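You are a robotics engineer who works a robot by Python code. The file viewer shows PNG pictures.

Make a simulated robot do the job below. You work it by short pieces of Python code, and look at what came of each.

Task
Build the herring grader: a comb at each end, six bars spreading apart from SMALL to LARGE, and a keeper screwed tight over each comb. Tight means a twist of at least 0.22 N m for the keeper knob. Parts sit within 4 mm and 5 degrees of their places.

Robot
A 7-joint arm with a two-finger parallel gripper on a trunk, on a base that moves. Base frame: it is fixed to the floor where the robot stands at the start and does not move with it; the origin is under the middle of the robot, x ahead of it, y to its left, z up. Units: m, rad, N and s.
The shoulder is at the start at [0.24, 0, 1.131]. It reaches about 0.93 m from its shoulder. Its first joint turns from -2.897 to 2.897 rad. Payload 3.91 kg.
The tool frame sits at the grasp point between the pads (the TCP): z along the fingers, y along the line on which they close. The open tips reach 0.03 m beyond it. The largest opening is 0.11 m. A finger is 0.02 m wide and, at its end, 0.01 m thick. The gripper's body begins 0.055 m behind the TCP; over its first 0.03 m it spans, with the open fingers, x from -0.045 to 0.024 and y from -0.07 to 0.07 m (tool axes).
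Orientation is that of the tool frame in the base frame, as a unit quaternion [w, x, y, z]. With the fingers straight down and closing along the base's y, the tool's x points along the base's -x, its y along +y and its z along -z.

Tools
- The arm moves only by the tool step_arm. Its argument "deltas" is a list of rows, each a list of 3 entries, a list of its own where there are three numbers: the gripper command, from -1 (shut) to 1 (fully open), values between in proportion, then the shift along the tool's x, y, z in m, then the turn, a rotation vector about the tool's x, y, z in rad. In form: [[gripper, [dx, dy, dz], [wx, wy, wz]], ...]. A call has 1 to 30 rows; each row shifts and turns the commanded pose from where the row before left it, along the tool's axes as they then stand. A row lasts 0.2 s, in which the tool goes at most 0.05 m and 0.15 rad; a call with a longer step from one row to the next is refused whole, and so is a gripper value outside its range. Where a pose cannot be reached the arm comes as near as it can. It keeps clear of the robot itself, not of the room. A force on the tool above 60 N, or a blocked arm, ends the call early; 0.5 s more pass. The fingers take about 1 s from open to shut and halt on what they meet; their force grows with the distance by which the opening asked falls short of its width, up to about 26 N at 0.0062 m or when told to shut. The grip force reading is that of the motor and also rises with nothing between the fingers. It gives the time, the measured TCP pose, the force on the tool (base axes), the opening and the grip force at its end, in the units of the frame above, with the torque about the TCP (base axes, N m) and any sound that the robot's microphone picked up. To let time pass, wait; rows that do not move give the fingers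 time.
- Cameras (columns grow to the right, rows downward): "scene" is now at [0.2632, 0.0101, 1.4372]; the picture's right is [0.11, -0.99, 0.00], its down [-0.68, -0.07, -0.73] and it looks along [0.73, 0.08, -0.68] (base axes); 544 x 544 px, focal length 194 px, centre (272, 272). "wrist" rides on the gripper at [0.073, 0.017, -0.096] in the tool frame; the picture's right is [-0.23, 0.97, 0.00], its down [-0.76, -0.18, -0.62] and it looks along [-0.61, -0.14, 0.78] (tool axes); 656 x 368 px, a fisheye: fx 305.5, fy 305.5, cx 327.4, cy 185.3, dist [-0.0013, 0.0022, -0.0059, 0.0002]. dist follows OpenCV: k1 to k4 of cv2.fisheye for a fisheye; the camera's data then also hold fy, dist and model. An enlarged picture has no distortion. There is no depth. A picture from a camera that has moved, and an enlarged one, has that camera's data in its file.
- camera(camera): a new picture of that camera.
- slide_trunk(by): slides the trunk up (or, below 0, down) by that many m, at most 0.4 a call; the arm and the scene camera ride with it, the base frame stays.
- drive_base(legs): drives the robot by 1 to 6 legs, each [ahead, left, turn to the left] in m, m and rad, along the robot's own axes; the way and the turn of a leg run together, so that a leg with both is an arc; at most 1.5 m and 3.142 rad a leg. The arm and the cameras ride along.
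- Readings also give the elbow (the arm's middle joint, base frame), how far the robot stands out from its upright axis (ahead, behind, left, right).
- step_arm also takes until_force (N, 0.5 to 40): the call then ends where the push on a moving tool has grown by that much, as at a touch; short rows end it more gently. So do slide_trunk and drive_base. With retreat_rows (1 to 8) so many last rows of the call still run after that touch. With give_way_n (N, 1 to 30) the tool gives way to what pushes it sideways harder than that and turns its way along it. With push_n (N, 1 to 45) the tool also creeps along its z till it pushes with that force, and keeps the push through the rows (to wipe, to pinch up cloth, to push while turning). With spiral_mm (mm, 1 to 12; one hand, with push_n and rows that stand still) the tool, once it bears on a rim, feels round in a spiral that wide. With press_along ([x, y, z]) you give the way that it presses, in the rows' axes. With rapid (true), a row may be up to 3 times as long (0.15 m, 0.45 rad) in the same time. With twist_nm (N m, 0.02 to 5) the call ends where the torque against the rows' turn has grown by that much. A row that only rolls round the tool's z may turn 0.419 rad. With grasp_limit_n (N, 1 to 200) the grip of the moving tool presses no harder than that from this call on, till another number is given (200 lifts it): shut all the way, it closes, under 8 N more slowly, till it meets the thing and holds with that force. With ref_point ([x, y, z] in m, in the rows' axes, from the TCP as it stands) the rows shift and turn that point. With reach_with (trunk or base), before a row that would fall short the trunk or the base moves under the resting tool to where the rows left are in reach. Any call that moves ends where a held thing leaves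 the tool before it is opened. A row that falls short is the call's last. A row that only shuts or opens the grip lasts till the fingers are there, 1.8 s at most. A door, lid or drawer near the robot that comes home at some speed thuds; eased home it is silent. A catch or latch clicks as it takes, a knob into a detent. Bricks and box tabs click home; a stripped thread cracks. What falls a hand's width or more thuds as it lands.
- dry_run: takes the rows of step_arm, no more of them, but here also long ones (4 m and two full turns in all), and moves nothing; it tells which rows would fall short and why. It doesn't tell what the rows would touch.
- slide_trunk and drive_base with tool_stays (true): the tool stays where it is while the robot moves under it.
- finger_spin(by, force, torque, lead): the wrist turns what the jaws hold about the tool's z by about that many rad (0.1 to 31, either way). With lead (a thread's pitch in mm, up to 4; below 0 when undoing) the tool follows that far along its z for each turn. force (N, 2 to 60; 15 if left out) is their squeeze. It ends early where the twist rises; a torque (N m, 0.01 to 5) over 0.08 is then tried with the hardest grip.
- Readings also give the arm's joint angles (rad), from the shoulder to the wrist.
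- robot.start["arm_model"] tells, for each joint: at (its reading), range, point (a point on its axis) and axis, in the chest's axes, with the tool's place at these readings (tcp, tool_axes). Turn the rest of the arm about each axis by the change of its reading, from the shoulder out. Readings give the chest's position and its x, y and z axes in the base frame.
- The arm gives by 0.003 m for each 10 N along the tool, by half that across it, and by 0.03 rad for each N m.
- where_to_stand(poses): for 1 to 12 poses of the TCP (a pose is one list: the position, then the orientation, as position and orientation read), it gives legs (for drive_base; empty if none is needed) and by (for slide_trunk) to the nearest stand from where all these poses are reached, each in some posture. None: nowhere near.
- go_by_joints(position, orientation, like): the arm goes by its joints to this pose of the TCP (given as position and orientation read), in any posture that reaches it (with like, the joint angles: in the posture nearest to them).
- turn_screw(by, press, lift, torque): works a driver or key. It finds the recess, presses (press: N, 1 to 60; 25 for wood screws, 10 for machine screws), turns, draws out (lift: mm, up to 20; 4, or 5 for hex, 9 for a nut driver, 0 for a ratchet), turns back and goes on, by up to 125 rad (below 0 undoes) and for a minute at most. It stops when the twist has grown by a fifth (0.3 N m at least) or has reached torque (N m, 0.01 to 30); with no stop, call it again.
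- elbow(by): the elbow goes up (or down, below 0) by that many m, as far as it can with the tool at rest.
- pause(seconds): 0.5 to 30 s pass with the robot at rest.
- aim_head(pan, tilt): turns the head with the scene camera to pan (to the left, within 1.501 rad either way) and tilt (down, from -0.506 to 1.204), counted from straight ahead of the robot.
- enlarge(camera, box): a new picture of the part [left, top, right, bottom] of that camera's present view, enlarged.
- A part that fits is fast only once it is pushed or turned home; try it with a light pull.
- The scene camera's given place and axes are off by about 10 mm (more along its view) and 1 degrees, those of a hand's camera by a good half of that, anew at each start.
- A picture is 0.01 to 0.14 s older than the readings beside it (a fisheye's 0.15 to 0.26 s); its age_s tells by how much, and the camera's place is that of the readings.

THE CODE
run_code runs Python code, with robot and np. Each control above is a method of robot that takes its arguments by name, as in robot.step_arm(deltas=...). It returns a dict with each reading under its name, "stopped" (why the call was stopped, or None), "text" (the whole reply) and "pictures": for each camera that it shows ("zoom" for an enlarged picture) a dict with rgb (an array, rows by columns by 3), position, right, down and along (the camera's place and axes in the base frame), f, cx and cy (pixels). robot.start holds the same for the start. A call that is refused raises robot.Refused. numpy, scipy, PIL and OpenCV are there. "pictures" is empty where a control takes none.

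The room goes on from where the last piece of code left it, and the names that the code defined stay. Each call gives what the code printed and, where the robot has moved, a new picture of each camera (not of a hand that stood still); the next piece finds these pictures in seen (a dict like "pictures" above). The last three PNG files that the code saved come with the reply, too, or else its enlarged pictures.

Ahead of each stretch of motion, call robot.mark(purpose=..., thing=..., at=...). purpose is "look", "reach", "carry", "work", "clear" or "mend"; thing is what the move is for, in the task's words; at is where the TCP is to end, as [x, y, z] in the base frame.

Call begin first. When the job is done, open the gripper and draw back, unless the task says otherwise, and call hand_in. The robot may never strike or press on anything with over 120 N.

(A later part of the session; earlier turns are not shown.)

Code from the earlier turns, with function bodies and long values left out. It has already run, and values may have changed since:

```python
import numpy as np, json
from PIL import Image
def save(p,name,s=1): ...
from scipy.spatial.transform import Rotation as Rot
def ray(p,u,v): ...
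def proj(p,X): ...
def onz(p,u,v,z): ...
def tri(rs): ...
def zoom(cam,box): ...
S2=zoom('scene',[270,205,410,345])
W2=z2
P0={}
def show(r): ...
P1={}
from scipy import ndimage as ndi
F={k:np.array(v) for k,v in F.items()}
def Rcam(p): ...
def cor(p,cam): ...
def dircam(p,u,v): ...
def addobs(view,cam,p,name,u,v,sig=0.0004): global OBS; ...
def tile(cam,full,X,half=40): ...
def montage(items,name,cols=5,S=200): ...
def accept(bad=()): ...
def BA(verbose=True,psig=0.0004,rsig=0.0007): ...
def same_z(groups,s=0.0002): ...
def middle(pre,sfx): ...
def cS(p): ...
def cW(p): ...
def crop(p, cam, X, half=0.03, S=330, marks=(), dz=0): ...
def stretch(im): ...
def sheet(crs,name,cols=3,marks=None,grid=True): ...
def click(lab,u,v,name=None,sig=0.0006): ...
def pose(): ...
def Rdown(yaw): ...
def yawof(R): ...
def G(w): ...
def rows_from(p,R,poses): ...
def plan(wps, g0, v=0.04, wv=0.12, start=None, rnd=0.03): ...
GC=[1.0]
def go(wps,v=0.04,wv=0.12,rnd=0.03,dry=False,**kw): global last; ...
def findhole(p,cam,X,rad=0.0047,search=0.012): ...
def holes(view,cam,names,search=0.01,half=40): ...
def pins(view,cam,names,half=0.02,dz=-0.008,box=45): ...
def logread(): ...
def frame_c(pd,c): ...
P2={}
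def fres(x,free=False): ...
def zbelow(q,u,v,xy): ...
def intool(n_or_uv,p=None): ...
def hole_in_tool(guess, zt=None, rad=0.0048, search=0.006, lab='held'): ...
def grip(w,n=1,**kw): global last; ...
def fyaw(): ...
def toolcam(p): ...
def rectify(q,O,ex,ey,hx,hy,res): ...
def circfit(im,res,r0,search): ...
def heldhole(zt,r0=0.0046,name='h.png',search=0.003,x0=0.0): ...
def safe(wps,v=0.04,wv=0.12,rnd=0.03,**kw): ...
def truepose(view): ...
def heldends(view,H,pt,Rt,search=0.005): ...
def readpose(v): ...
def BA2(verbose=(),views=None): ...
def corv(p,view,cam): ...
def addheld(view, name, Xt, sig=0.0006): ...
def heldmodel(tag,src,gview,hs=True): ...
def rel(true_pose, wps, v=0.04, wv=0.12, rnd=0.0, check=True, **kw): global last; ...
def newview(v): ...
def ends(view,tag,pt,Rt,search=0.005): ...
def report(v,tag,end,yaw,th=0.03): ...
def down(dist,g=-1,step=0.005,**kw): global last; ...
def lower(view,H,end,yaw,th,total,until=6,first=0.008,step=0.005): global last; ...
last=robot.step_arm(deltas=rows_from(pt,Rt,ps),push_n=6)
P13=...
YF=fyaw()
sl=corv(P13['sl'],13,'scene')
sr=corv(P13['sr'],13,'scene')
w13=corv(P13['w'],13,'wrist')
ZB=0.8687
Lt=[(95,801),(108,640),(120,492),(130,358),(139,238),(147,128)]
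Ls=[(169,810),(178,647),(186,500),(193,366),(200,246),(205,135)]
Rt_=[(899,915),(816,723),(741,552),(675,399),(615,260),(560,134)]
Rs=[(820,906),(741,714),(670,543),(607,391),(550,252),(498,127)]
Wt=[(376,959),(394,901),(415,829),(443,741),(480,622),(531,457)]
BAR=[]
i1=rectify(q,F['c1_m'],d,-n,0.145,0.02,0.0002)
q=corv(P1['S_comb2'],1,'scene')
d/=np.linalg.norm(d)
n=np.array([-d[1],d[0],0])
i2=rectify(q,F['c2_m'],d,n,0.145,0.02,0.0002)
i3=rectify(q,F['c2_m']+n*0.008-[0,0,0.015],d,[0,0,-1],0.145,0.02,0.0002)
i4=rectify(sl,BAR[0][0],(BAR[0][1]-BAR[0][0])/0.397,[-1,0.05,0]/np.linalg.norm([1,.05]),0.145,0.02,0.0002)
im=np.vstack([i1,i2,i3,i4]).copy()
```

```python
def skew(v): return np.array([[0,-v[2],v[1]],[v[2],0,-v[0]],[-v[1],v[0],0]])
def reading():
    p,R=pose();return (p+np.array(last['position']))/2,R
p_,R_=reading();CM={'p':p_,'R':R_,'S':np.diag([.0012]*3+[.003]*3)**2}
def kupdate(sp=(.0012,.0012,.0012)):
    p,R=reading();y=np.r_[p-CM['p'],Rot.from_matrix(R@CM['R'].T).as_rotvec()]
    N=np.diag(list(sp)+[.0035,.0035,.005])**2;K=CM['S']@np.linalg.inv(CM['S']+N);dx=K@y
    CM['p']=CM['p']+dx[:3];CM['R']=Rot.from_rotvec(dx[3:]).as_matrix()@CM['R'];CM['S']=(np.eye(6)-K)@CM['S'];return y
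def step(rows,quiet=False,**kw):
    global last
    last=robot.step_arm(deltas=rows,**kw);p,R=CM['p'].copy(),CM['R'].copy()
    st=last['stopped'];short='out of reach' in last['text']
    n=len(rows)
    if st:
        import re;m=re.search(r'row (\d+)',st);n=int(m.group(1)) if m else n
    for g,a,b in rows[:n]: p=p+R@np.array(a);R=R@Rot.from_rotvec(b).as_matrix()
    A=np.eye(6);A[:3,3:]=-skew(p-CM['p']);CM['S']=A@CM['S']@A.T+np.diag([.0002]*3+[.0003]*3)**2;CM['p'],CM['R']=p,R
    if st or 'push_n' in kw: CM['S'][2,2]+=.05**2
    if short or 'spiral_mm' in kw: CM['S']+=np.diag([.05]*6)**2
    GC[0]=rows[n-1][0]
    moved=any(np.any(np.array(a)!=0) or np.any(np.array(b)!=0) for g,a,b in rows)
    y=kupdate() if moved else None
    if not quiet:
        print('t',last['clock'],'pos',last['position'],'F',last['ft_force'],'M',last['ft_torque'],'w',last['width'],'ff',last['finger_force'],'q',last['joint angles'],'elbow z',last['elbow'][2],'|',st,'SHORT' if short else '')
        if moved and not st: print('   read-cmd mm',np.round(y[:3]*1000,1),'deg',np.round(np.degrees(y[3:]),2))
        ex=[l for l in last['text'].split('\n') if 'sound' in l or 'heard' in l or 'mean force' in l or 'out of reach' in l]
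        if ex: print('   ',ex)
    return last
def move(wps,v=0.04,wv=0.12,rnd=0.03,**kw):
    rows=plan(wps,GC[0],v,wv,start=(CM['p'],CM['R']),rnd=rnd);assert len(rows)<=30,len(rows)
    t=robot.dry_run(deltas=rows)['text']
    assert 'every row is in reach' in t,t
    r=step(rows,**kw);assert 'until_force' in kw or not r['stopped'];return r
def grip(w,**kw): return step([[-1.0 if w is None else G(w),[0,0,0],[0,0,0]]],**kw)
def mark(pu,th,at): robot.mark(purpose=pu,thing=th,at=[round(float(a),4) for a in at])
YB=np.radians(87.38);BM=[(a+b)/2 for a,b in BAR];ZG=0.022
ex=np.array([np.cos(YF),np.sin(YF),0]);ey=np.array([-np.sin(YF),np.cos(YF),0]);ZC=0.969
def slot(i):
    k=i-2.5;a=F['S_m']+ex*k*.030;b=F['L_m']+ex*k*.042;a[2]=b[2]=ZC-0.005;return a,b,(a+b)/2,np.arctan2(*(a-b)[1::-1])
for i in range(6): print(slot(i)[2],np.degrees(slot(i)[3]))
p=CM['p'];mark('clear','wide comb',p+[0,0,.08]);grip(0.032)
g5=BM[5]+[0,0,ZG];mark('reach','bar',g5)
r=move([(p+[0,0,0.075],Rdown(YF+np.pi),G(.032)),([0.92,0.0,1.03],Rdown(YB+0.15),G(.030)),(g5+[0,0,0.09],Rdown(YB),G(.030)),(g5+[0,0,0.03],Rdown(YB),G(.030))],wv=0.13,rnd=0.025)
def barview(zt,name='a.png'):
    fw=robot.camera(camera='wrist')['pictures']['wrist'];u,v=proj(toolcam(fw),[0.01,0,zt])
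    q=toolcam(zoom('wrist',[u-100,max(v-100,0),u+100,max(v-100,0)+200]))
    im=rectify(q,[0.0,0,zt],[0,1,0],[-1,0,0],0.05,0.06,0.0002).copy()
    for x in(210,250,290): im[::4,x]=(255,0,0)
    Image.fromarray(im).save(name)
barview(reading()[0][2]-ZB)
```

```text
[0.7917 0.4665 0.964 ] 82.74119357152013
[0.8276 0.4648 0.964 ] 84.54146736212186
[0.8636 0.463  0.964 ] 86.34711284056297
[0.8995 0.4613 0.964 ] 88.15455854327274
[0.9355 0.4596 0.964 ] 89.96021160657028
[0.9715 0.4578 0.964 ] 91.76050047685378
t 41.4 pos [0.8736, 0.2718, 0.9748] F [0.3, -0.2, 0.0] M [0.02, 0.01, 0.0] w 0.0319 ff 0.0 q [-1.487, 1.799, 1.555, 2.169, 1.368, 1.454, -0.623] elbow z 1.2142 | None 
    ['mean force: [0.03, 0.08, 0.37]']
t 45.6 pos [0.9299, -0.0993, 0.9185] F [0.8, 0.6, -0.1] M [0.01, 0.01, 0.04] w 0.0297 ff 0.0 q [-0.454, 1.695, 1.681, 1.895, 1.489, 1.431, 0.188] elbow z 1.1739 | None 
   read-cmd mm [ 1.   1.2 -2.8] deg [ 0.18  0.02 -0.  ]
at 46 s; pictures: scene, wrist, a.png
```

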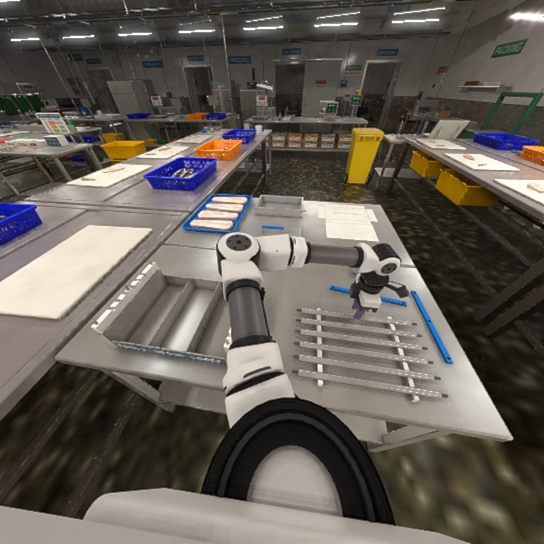

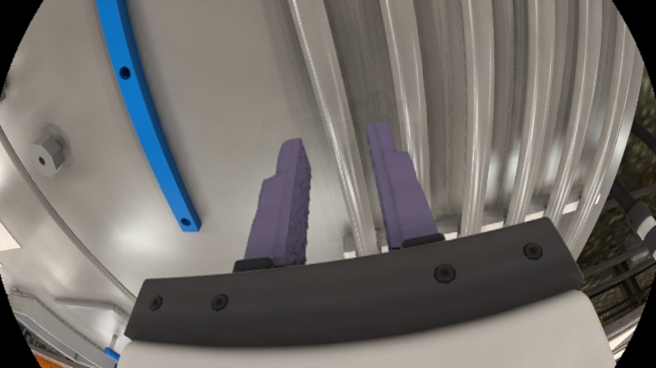

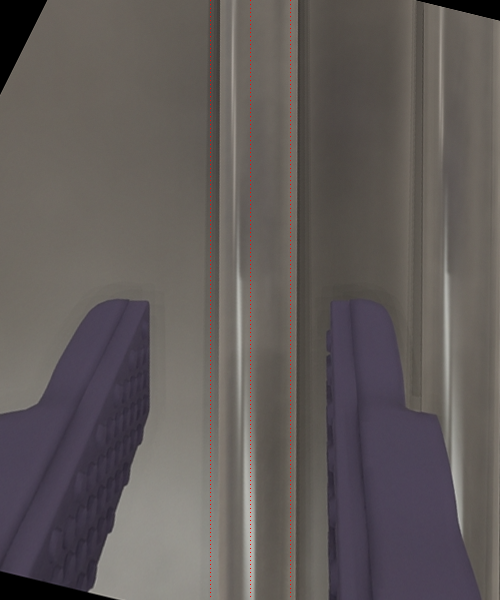

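```python
fw,fs=newview(14);it=holes(14,'wrist',['kB_l','kB_m','kn1'],half=55);montage(it,'m.png',5,200)
P14={'kn1':tile('wrist',fw,F['kn1'],55)};save(P14['kn1'],'b.png')
GB={}
def takebar(j,off=(0,0,0)):
    g=BM[j]+[0,0,ZG]+np.array(off)
    if np.linalg.norm(CM['p']-g)>0.005: move([(g,Rdown(YB),G(.030))],v=0.02)
    grip(None);assert 0.012<last['width']<0.0175,last['width']
    p,R=reading();GB[j]=R.T@(BM[j]-p);print('bar centre in tool',GB[j])
def carrybar(j,i,gap=0.022):
    a,b,m,yw=slot(i);Rg=Rdown(yw);h=np.array([GB[j][0],0,GB[j][2]]);pg=m-Rg@h;mark('carry','bar',pg)
    p=CM['p'];top=1.055
    move([(p+[0,0,0.10],Rdown(YB),-1),([p[0]+0.2*(pg[0]-p[0]),p[1]+0.10,top],Rdown(YB),-1),([pg[0],pg[1],top],Rg,-1),(pg+[0,0,gap],Rg,-1)],rnd=0.025)
    return pg,Rg,h
def barcheck(i,h,name='c.png'):
    p,R=reading();a,b,m,yw=slot(i);fs=robot.camera(camera='scene')['pictures']['scene'];ims=[]
    print('bar centre - slot centre mm',np.round((p+R@h-m)*1000,1),'yaw err',round(np.degrees(yawof(R)-yw),2))
    for s,T in((1,b),(-1,a)):
        E=p+R@(h+[s*0.19,0,0]);q=cS(tile('scene',fs,E,40));u=-R[:,0].copy();u[2]=0;n=np.cross([0,0,1],u)
        im=rectify(q,E,-u,n,0.03,0.02,0.0001);im=stretch(im).copy()
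        for xx,hw in((s*-0.010,.008),(s*0.0085,.004)):
            X=int(300+xx/.0001);im[int(200-hw/.0001):int(200+hw/.0001):3,X]=(255,0,0)
        for yy in(160,240): im[yy,int(300-s*100):int(300+s*85):3*s]=(255,0,0)
        ims.append(im)
    Image.fromarray(np.hstack(ims[::-1])).save(name)
takebar(5,off=(-0.0008,0,0));pg,Rg,h=carrybar(5,5);barcheck(5,h)
```

```text
t 46.6 pos [0.9289, -0.1024, 0.8922] F [-0.1, -0.1, 0.2] M [-0.02, 0.0, -0.02] w 0.0297 ff 0.0 q [-0.443, 1.637, 1.723, 1.89, 1.557, 1.408, 0.176] elbow z 1.1566 | None 
   read-cmd mm [ 1.  -1.3  0.3] deg [0.1  0.05 0.06]
t 47.6 pos [0.9289, -0.1024, 0.8921] F [0.2, -0.3, 0.4] M [0.0, 0.02, 0.01] w 0.0153 ff 25.7 q [-0.443, 1.635, 1.723, 1.89, 1.557, 1.408, 0.176] elbow z 1.1566 | None 
    ['mean force: [-0.15, -0.08, -0.11]']
bar centre in tool [-0.0013  0.0002  0.0222]
t 52.0 pos [0.9701, 0.4557, 1.0081] F [0.2, -0.4, -1.7] M [0.01, 0.03, 0.01] w 0.0152 ff 26.4 q [-1.379, 1.684, 1.484, 1.497, 1.468, 1.663, 1.415] elbow z 1.1793 | None 
   read-cmd mm [-1.1 -0.8 -0.1] deg [ 0.22 -0.15 -0.23]
bar centre - slot centre mm [-1.1 -0.7 21.9] yaw err -0.23
at 52 s; pictures: scene, wrist, m.png, b.png, c.png
```

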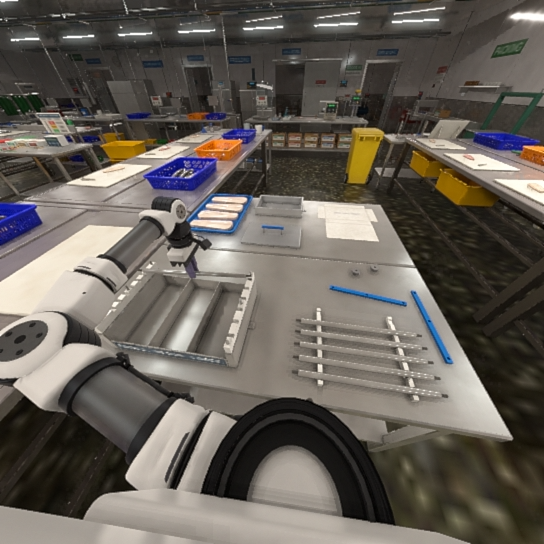

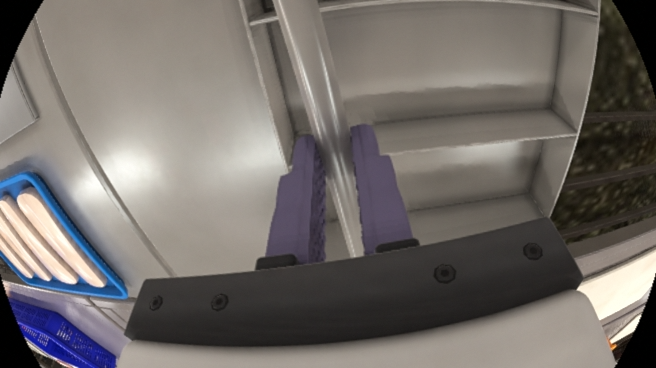

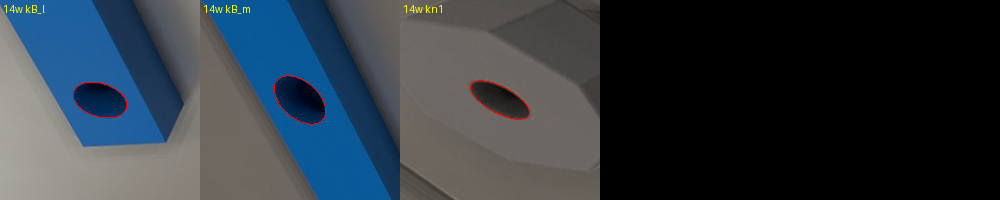

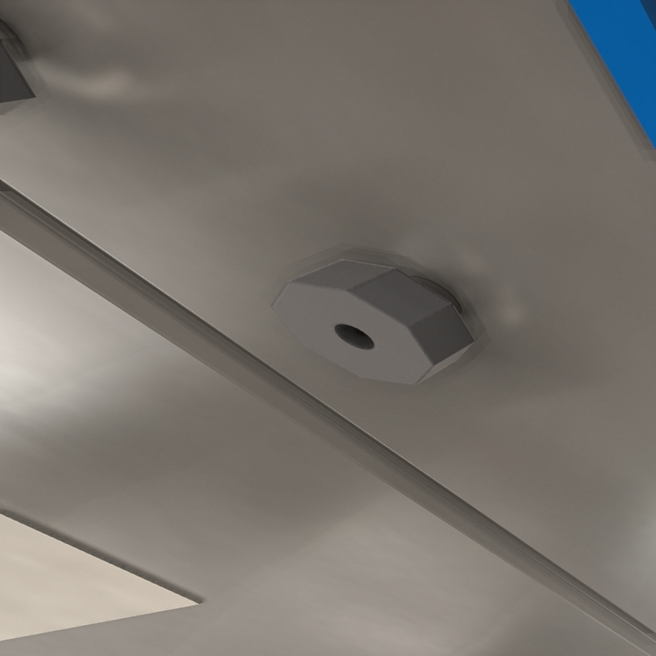

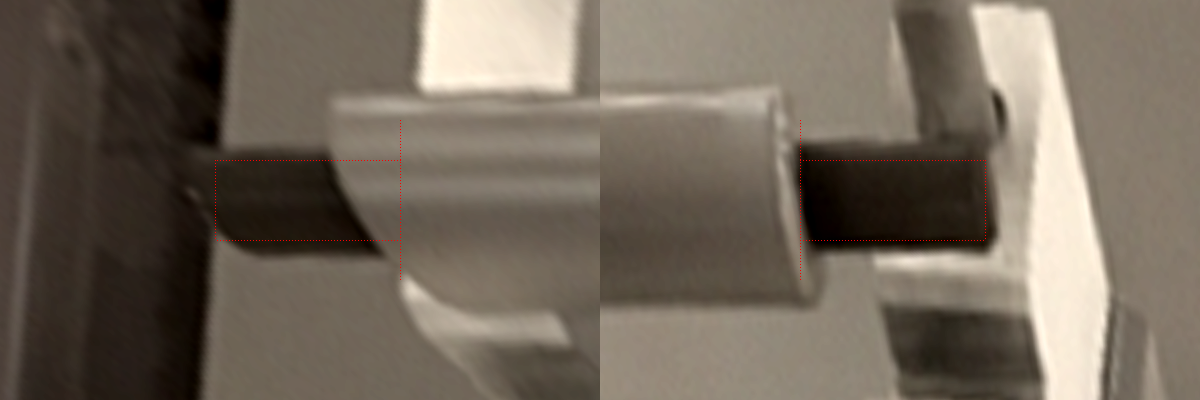

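```python
accept()
def setbar(i,h,extra=(0,0,0),dyaw=0.0,gain=0.7):
    p,R=reading();a,b,m,yw=slot(i);e=p+R@h+np.array(extra)-m;gap=e[2];e[2]=0
    er=Rot.from_matrix(R@Rdown(yw).T).as_rotvec();er[2]+=dyaw
    pc,Rc=CM['p'],CM['R'];R2=Rot.from_rotvec(-er*gain).as_matrix()@Rc;p2=pc-e*gain-(R2-Rc)@h
    ds=np.arange(0.005,gap+0.0075,0.005)
    ps=[(-1,(pc+p2)/2-[0,0,ds[0]],Rot.from_rotvec(-er*gain/2).as_matrix()@Rc)]+[(-1,p2-[0,0,d],R2) for d in ds[1:]]
    step(rows_from(pc,Rc,ps),until_force=4)
    p,R=reading();e=(p+R@h-m)*1000;print('at rest, bar centre - slot centre mm',np.round(e,1));return e
e=setbar(5,h)
def combviews(name='c.png'):
    fs=robot.camera(camera='scene')['pictures']['scene'];M=Image.new('RGB',(1400,700))
    for k,n in enumerate(['S_m','L_m']):
        M.paste(Image.fromarray(tile('scene',fs,F[n]-[0,0,.025],50)['rgb']).resize((700,700),Image.LANCZOS),(700*k,0))
    M.save(name)
combviews('d.png');barcheck(5,h)
```

```text
t 53.9 pos [0.9708, 0.4564, 0.9869] F [0.6, 0.3, -0.7] M [0.1, 0.01, -0.05] w 0.0152 ff 26.1 q [-1.379, 1.655, 1.508, 1.501, 1.489, 1.635, 1.41] elbow z 1.1615 | stopped in row 5: the force on the tool changed by as much as was asked; the commanded pose now lies on the row's line, as far along as the tool got 
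at rest, bar centre - slot centre mm [ 0.1 -0.2 -0. ]
bar centre - slot centre mm [ 0.1 -0.2 -0. ] yaw err 0.21
at 54 s; pictures: scene, wrist, d.png, c.png
```

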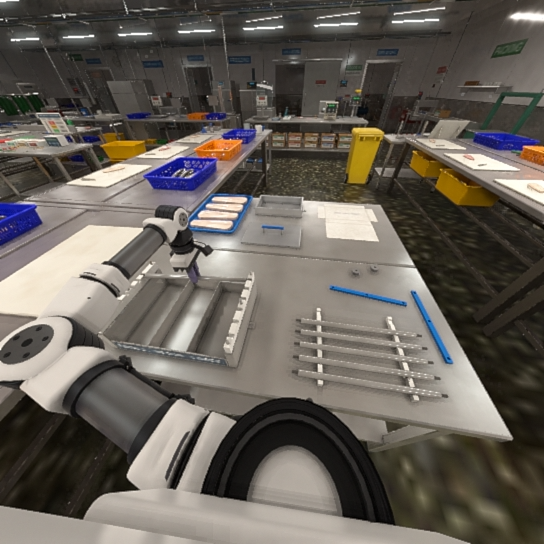

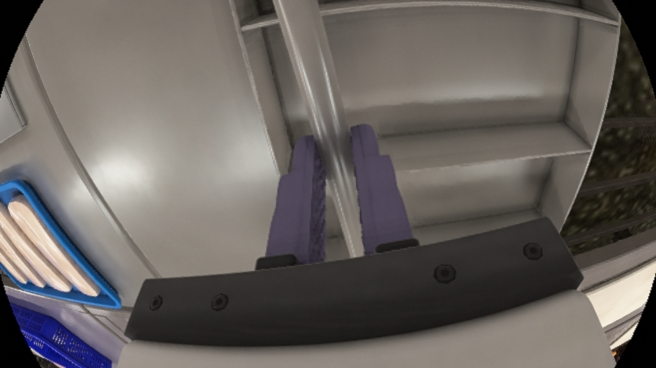

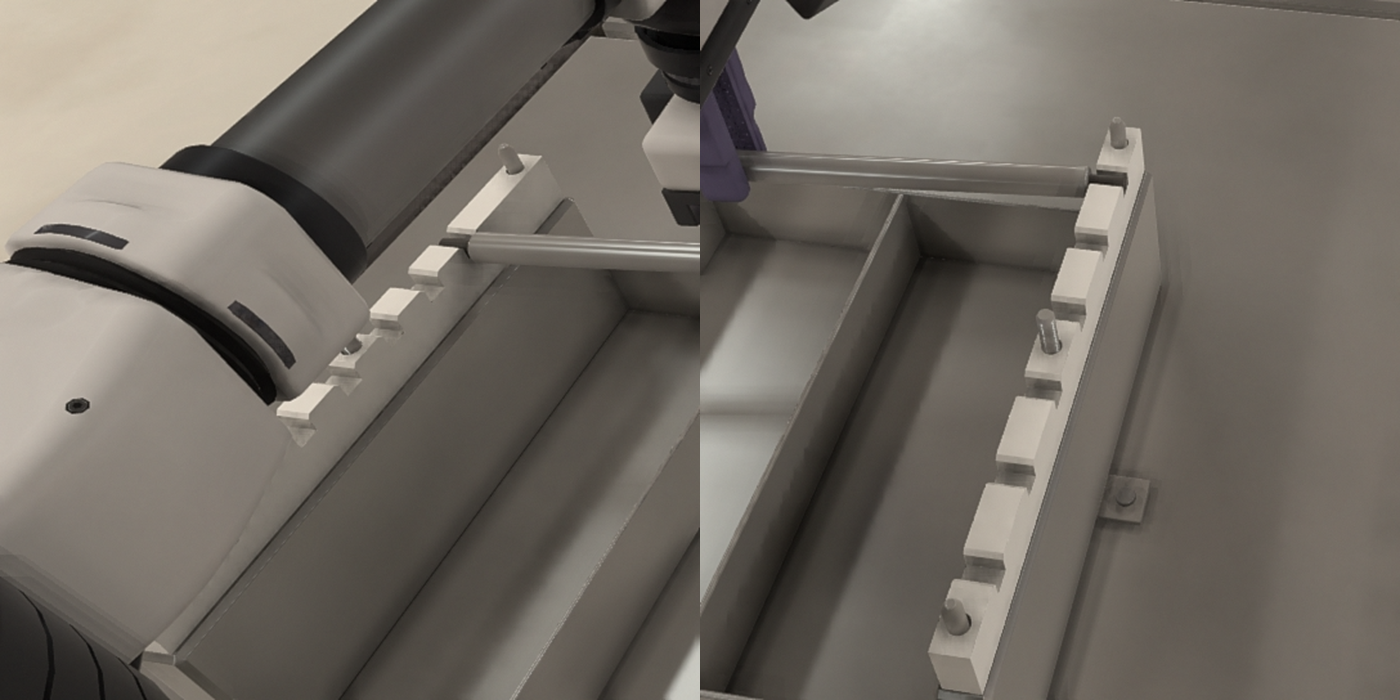

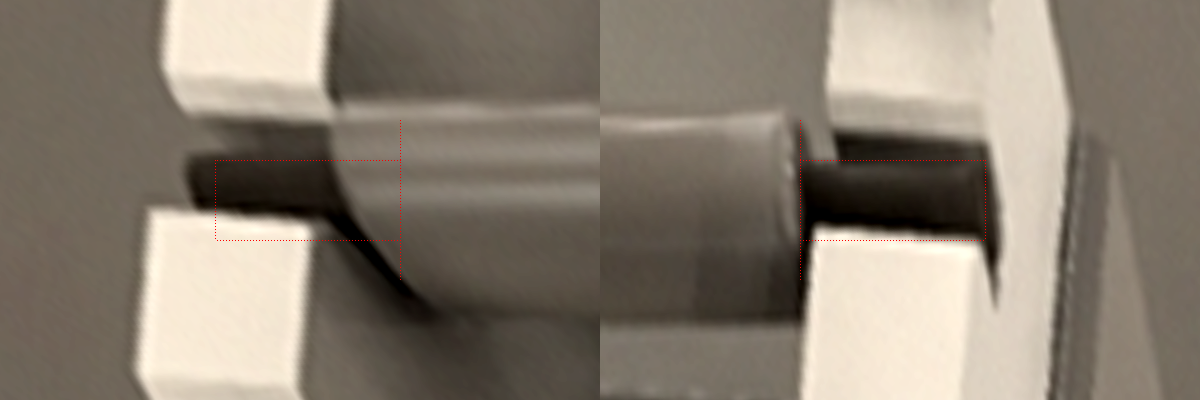

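```python
def nextbar(j,i):
    p=CM['p'].copy();R=CM['R'].copy();mark('clear','bar',p+[0,0,.06]);grip(0.025)
    g=BM[j]+[0,0,ZG];mark('reach','bar',g);Rl=Rdown(yawof(R))
    move([(p+[0,0,0.07],Rl,G(.025)),([p[0]+0.6*(g[0]-p[0]),0.17,1.05],Rdown(YB),G(.030)),(g+[0,0,0.085],Rdown(YB),G(.030)),(g+[0,0,0.035],Rdown(YB),G(.030)),(g,Rdown(YB),G(.030))],rnd=0.025)
    takebar(j);pg,Rg,h=carrybar(j,i);barcheck(i,h,'b.png');e=setbar(i,h);barcheck(i,h,'c.png');return h,e
h,e=nextbar(4,4)
```

```text
t 54.9 pos [0.971, 0.4563, 0.987] F [0.6, -0.4, 0.2] M [-0.02, 0.01, -0.04] w 0.0251 ff 0.1 q [-1.379, 1.655, 1.51, 1.501, 1.489, 1.634, 1.408] elbow z 1.1623 | None 
    ['mean force: [0.07, -0.16, -1.17]']
t 59.2 pos [0.8859, -0.0967, 0.8901] F [0.8, -0.4, 0.5] M [0.02, -0.01, -0.02] w 0.03 ff 0.1 q [-0.468, 1.702, 1.745, 2.026, 1.525, 1.36, 0.079] elbow z 1.1708 | None 
   read-cmd mm [-0.1  1.5 -1.1] deg [ 0.14  0.07 -0.2 ]
t 60.0 pos [0.8859, -0.0967, 0.8901] F [1.1, -0.4, 0.3] M [0.02, 0.03, -0.01] w 0.0153 ff 26.3 q [-0.468, 1.703, 1.745, 2.026, 1.527, 1.36, 0.079] elbow z 1.1708 | None 
    ['mean force: [0.14, 0.05, -0.1]']
bar centre in tool [ 0.0016 -0.0002  0.0209]
t 64.4 pos [0.9357, 0.4601, 1.0077] F [0.1, 0.8, -1.6] M [0.01, 0.02, 0.05] w 0.0152 ff 25.8 q [-1.478, 1.686, 1.484, 1.607, 1.456, 1.653, 1.435] elbow z 1.1758 | None 
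   read-cmd mm [ 0.1 -0.6  0.1] deg [ 0.18 -0.02 -0.05]
bar centre - slot centre mm [ 0.1 -0.5 22.1] yaw err -0.05
t 66.3 pos [0.9343, 0.4632, 0.9844] F [-0.7, 0.6, -1.7] M [0.15, -0.01, -0.02] w 0.0152 ff 25.8 q [-1.482, 1.658, 1.513, 1.614, 1.482, 1.623, 1.436] elbow z 1.1674 | stopped in row 5: the force on the tool changed by as much as was asked; the commanded pose now lies on the row's line, as far along as the tool got 
at rest, bar centre - slot centre mm [-0.9  1.6 -0.6]
bar centre - slot centre mm [-0.9  1.6 -0.6] yaw err 0.02
at 66 s; pictures: scene, wrist, b.png, c.png
```

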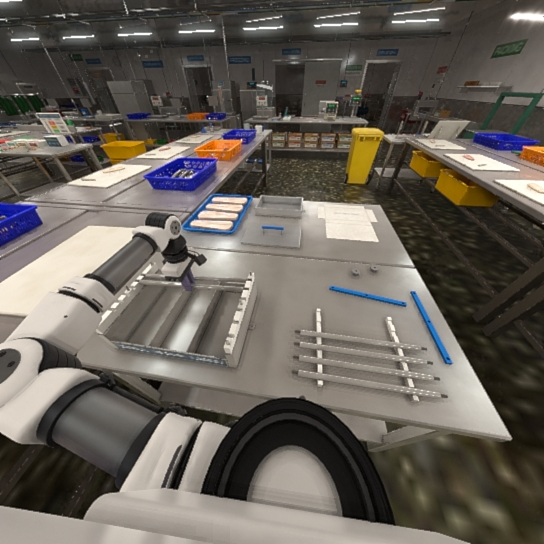

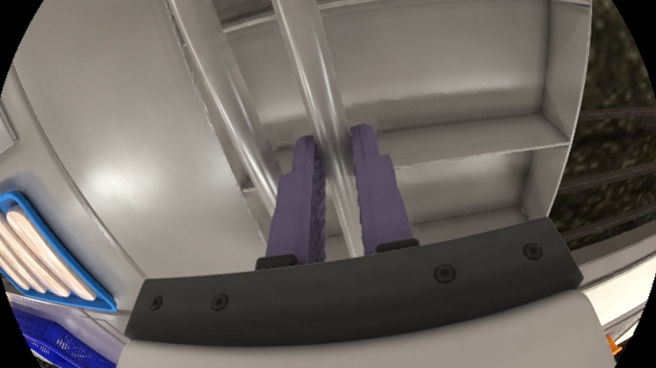

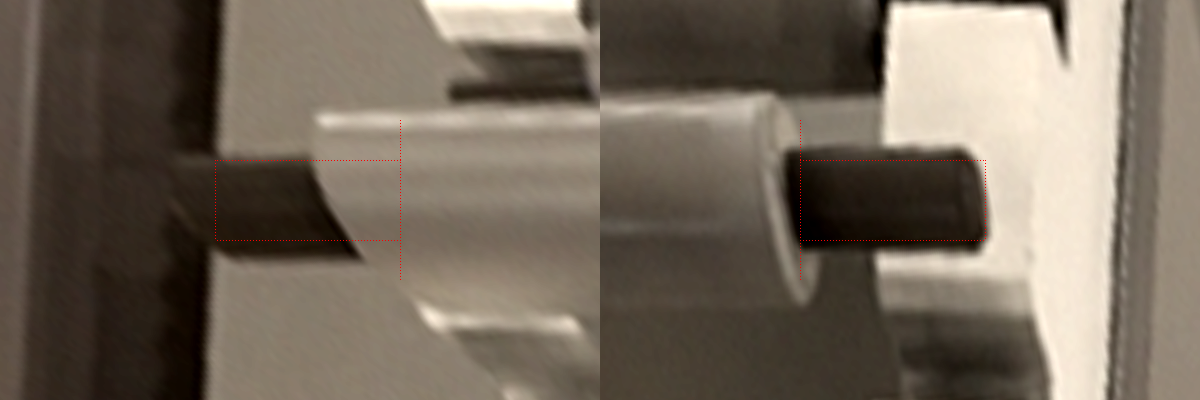

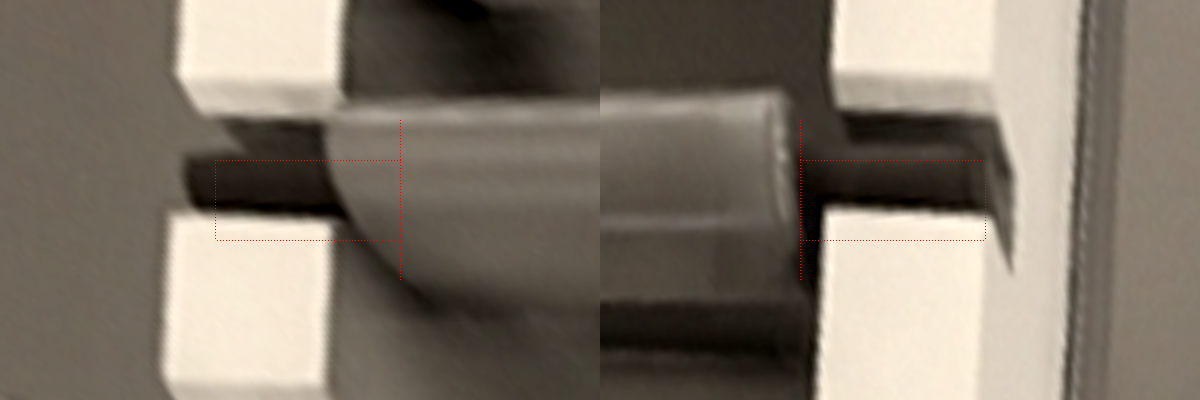

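```python
def axial(i,h):
    p,R=reading();fs=robot.camera(camera='scene')['pictures']['scene']
    E=p+R@(h+[0.19,0,0]);q=cS(tile('scene',fs,E,40));u=-R[:,0].copy();u[2]=0;n=np.cross([0,0,1],u)
    im=rectify(q,E,-u,n,0.03,0.02,0.0001).astype(float).sum(2)[185:215].mean(0);g=np.gradient(ndi.gaussian_filter1d(im,3))
    l=165+np.argmin(g[165:235]);r=350+np.argmax(g[350:420]);off=((l+r)/2-292.5)*1e-4
    ok=175<r-l<215;print('journal edges',l,r,'offset along bar mm',-off*1000,ok)
    return -u*off if ok else np.zeros(3)
def nextbar(j,i):
    p=CM['p'].copy();R=CM['R'].copy();mark('clear','bar',p+[0,0,.06]);grip(0.025)
    g=BM[j]+[0,0,ZG];mark('reach','bar',g);Rl=Rdown(yawof(R))
    move([(p+[0,0,0.07],Rl,G(.025)),([p[0]+0.6*(g[0]-p[0]),0.17,1.05],Rdown(YB),G(.030)),(g+[0,0,0.085],Rdown(YB),G(.030)),(g+[0,0,0.035],Rdown(YB),G(.030)),(g,Rdown(YB),G(.030))],rnd=0.025)
    takebar(j);pg,Rg,h=carrybar(j,i);barcheck(i,h,'b.png');e=setbar(i,h,extra=axial(i,h),gain=0.6);barcheck(i,h,'c.png');return h,e
h,e=nextbar(3,3)
```

```text
t 67.1 pos [0.9359, 0.4615, 0.9856] F [-0.9, 0.2, -0.2] M [0.02, -0.03, 0.03] w 0.0249 ff 0.0 q [-1.482, 1.658, 1.513, 1.616, 1.482, 1.623, 1.433] elbow z 1.1674 | None 
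    ['mean force: [-0.19, -0.05, -0.09]']
t 71.5 pos [0.8452, -0.0984, 0.8937] F [-0.7, 0.7, 0.1] M [-0.01, 0.04, 0.02] w 0.0297 ff 0.1 q [-0.463, 1.766, 1.782, 2.15, 1.522, 1.292, -0.04] elbow z 1.1987 | None 
   read-cmd mm [ 0.5 -1.7  2.2] deg [ 0.2  -0.15 -0.09]
t 72.3 pos [0.8457, -0.0975, 0.8954] F [0.5, -0.7, 0.9] M [0.02, 0.0, -0.03] w 0.0152 ff 26.4 q [-0.464, 1.768, 1.78, 2.152, 1.52, 1.292, -0.04] elbow z 1.1971 | None 
    ['mean force: [-0.16, -0.05, 0.74]']
bar centre in tool [-0.0004  0.0009  0.026 ]
t 76.9 pos [0.8977, 0.4625, 1.0123] F [0.0, -1.1, -2.2] M [0.0, 0.04, -0.01] w 0.0152 ff 26.2 q [-1.58, 1.689, 1.464, 1.714, 1.435, 1.655, 1.459] elbow z 1.1844 | None 
   read-cmd mm [-1.   0.9 -0.7] deg [-0.11 -0.16 -0.12]
bar centre - slot centre mm [-0.9  0.8 21.3] yaw err -0.12
journal edges 193 393 offset along bar mm -0.05 True
t 78.7 pos [0.9003, 0.4609, 0.9893] F [0.3, -0.2, -1.7] M [0.04, 0.0, -0.02] w 0.0152 ff 26.2 q [-1.58, 1.662, 1.499, 1.724, 1.466, 1.625, 1.456] elbow z 1.1693 | stopped in row 5: the force on the tool changed by as much as was asked; the commanded pose now lies on the row's line, as far along as the tool got 
at rest, bar centre - slot centre mm [ 0.7 -0.1 -1.4]
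bar centre - slot centre mm [ 0.7 -0.1 -1.4] yaw err -0.09
at 79 s; pictures: scene, wrist, b.png, c.png
```

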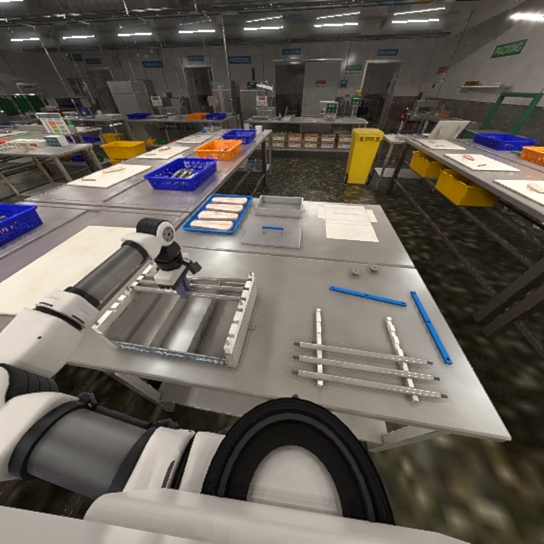

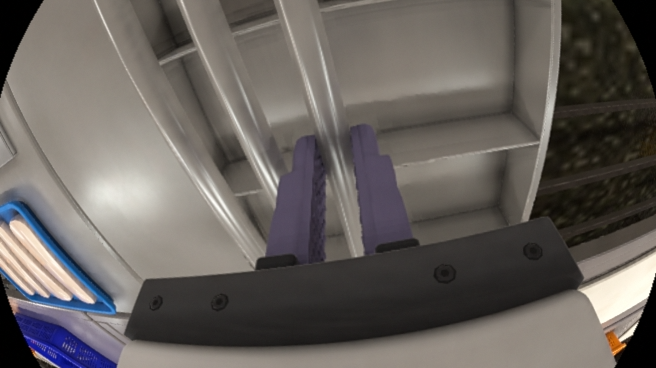

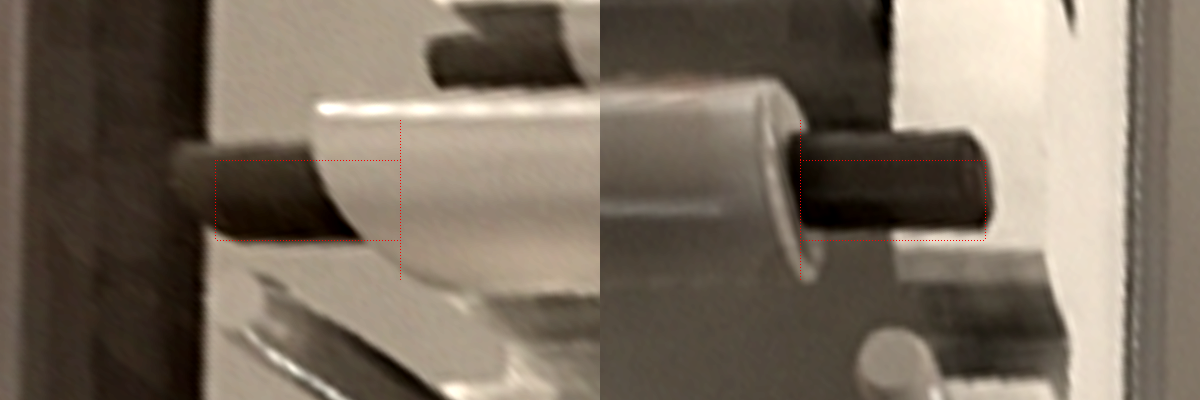

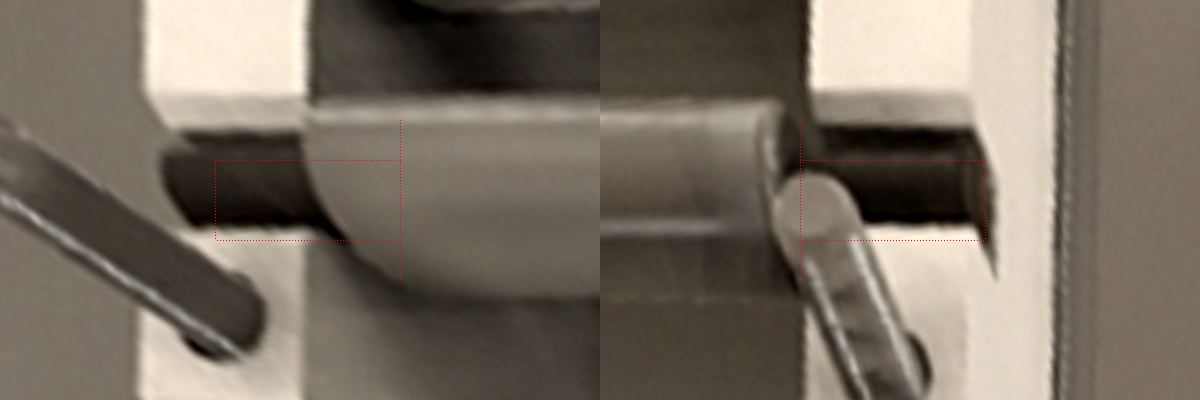

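```python
ZG=0.020
h,e=nextbar(2,2)
combviews('d.png')
```

```text
t 79.4 pos [0.9004, 0.4609, 0.9892] F [-0.7, 0.1, -0.1] M [0.02, 0.02, 0.0] w 0.025 ff 0.2 q [-1.58, 1.662, 1.499, 1.724, 1.468, 1.625, 1.454] elbow z 1.1693 | None 
    ['mean force: [-0.11, 0.09, -0.77]']
t 83.8 pos [0.8035, -0.0952, 0.8904] F [0.7, -0.9, 0.3] M [-0.04, -0.01, 0.01] w 0.0299 ff 0.0 q [-0.463, 1.765, 1.792, 2.265, 1.562, 1.278, -0.162] elbow z 1.1944 | None 
   read-cmd mm [ 0.6 -0.2  0.7] deg [-0.   -0.07 -0.06]
t 84.8 pos [0.8033, -0.0949, 0.8909] F [0.8, -0.1, 1.2] M [0.0, -0.01, 0.01] w 0.015 ff 26.1 q [-0.463, 1.765, 1.791, 2.267, 1.562, 1.278, -0.162] elbow z 1.2002 | None 
    ['mean force: [-0.02, -0.18, 0.32]']
bar centre in tool [0.0001 0.0004 0.0212]
t 89.2 pos [0.8628, 0.4662, 1.0074] F [-0.3, -0.5, -1.8] M [0.01, -0.01, -0.02] w 0.015 ff 25.9 q [-1.676, 1.681, 1.454, 1.806, 1.438, 1.66, 1.489] elbow z 1.1749 | None 
   read-cmd mm [-0.2  2.1  0.2] deg [0.1  0.04 0.14]
bar centre - slot centre mm [-0.2  2.1 22.2] yaw err 0.14
journal edges 191 395 offset along bar mm -0.05 True
t 91.0 pos [0.8644, 0.4624, 0.9846] F [0.0, 0.2, -1.8] M [-0.01, -0.02, 0.01] w 0.015 ff 26.0 q [-1.679, 1.653, 1.489, 1.826, 1.471, 1.628, 1.478] elbow z 1.1641 | stopped in row 5: the force on the tool changed by as much as was asked; the commanded pose now lies on the row's line, as far along as the tool got 
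at rest, bar centre - slot centre mm [ 0.3 -1.2 -1.3]
bar centre - slot centre mm [ 0.3 -1.2 -1.3] yaw err 0.26
at 91 s; pictures: scene, wrist, b.png, c.png, d.png
```

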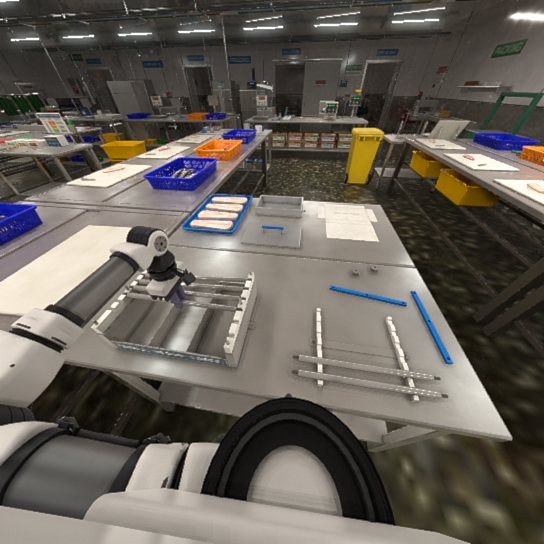

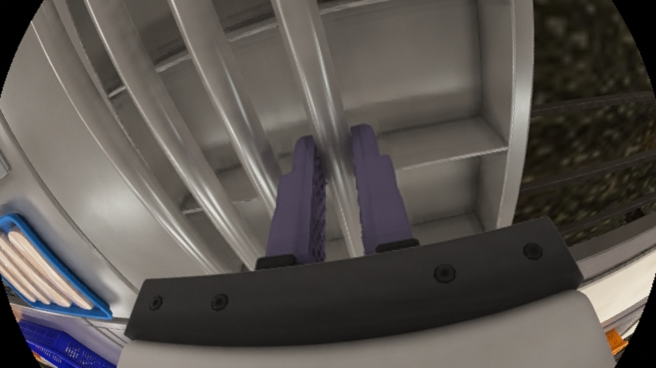

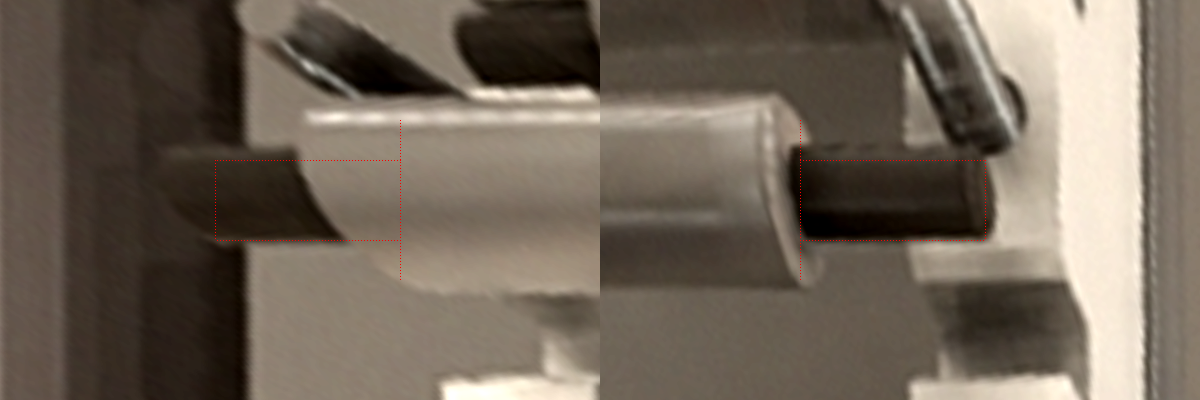

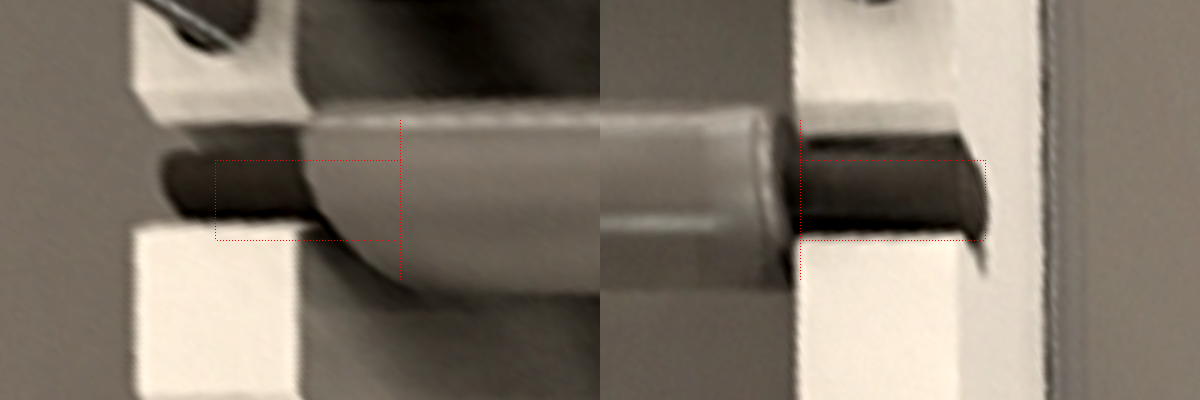

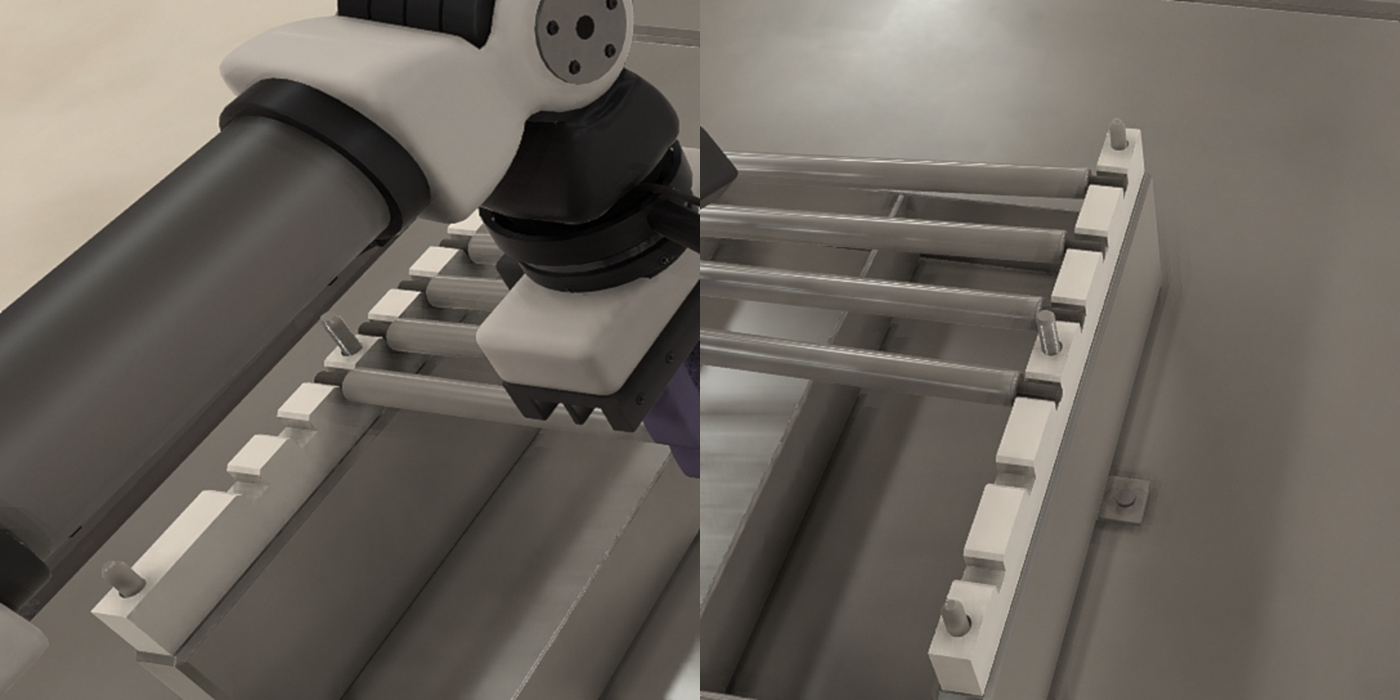

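```python
h,e=nextbar(1,1)
```

```text
t 91.8 pos [0.8645, 0.4625, 0.9847] F [0.5, 0.4, -0.8] M [0.03, -0.01, -0.01] w 0.0248 ff 0.0 q [-1.677, 1.653, 1.489, 1.826, 1.471, 1.628, 1.48] elbow z 1.1641 | None 
    ['mean force: [0.04, 0.24, -0.82]']
t 96.3 pos [0.7609, -0.0956, 0.8883] F [-0.2, -0.1, 0.1] M [0.0, 0.01, 0.02] w 0.029 ff 0.1 q [-0.436, 1.792, 1.792, 2.372, 1.574, 1.262, -0.297] elbow z 1.2065 | None 
   read-cmd mm [ 0.4 -1.8 -0.7] deg [ 0.22 -0.06  0.16]
t 97.1 pos [0.7608, -0.0954, 0.8882] F [-0.1, 0.5, -0.4] M [0.0, -0.02, -0.02] w 0.0153 ff 26.4 q [-0.436, 1.791, 1.792, 2.374, 1.574, 1.26, -0.297] elbow z 1.206 | None 
    ['mean force: [0.18, -0.27, 0.12]']
bar centre in tool [-0.0016  0.0004  0.0192]
t 101.7 pos [0.8287, 0.4658, 1.0051] F [-0.2, -0.6, -2.0] M [0.01, 0.0, 0.01] w 0.0152 ff 26.0 q [-1.772, 1.66, 1.422, 1.897, 1.435, 1.682, 1.532] elbow z 1.1653 | None 
   read-cmd mm [ 0.4  2.4 -0.2] deg [-0.14  0.2  -0.18]
bar centre - slot centre mm [ 0.4  2.3 21.8] yaw err -0.18
journal edges 191 405 offset along bar mm -0.55 True
t 103.6 pos [0.827, 0.4618, 0.9828] F [-0.4, -0.4, -1.3] M [0.04, 0.01, -0.03] w 0.0152 ff 26.1 q [-1.782, 1.63, 1.459, 1.923, 1.475, 1.649, 1.513] elbow z 1.1544 | stopped in row 5: the force on the tool changed by as much as was asked; the commanded pose now lies on the row's line, as far along as the tool got 
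at rest, bar centre - slot centre mm [-0.1 -1.7 -0.4]
bar centre - slot centre mm [-0.1 -1.7 -0.4] yaw err 0.25
at 104 s; pictures: scene, wrist, b.png, c.png
```

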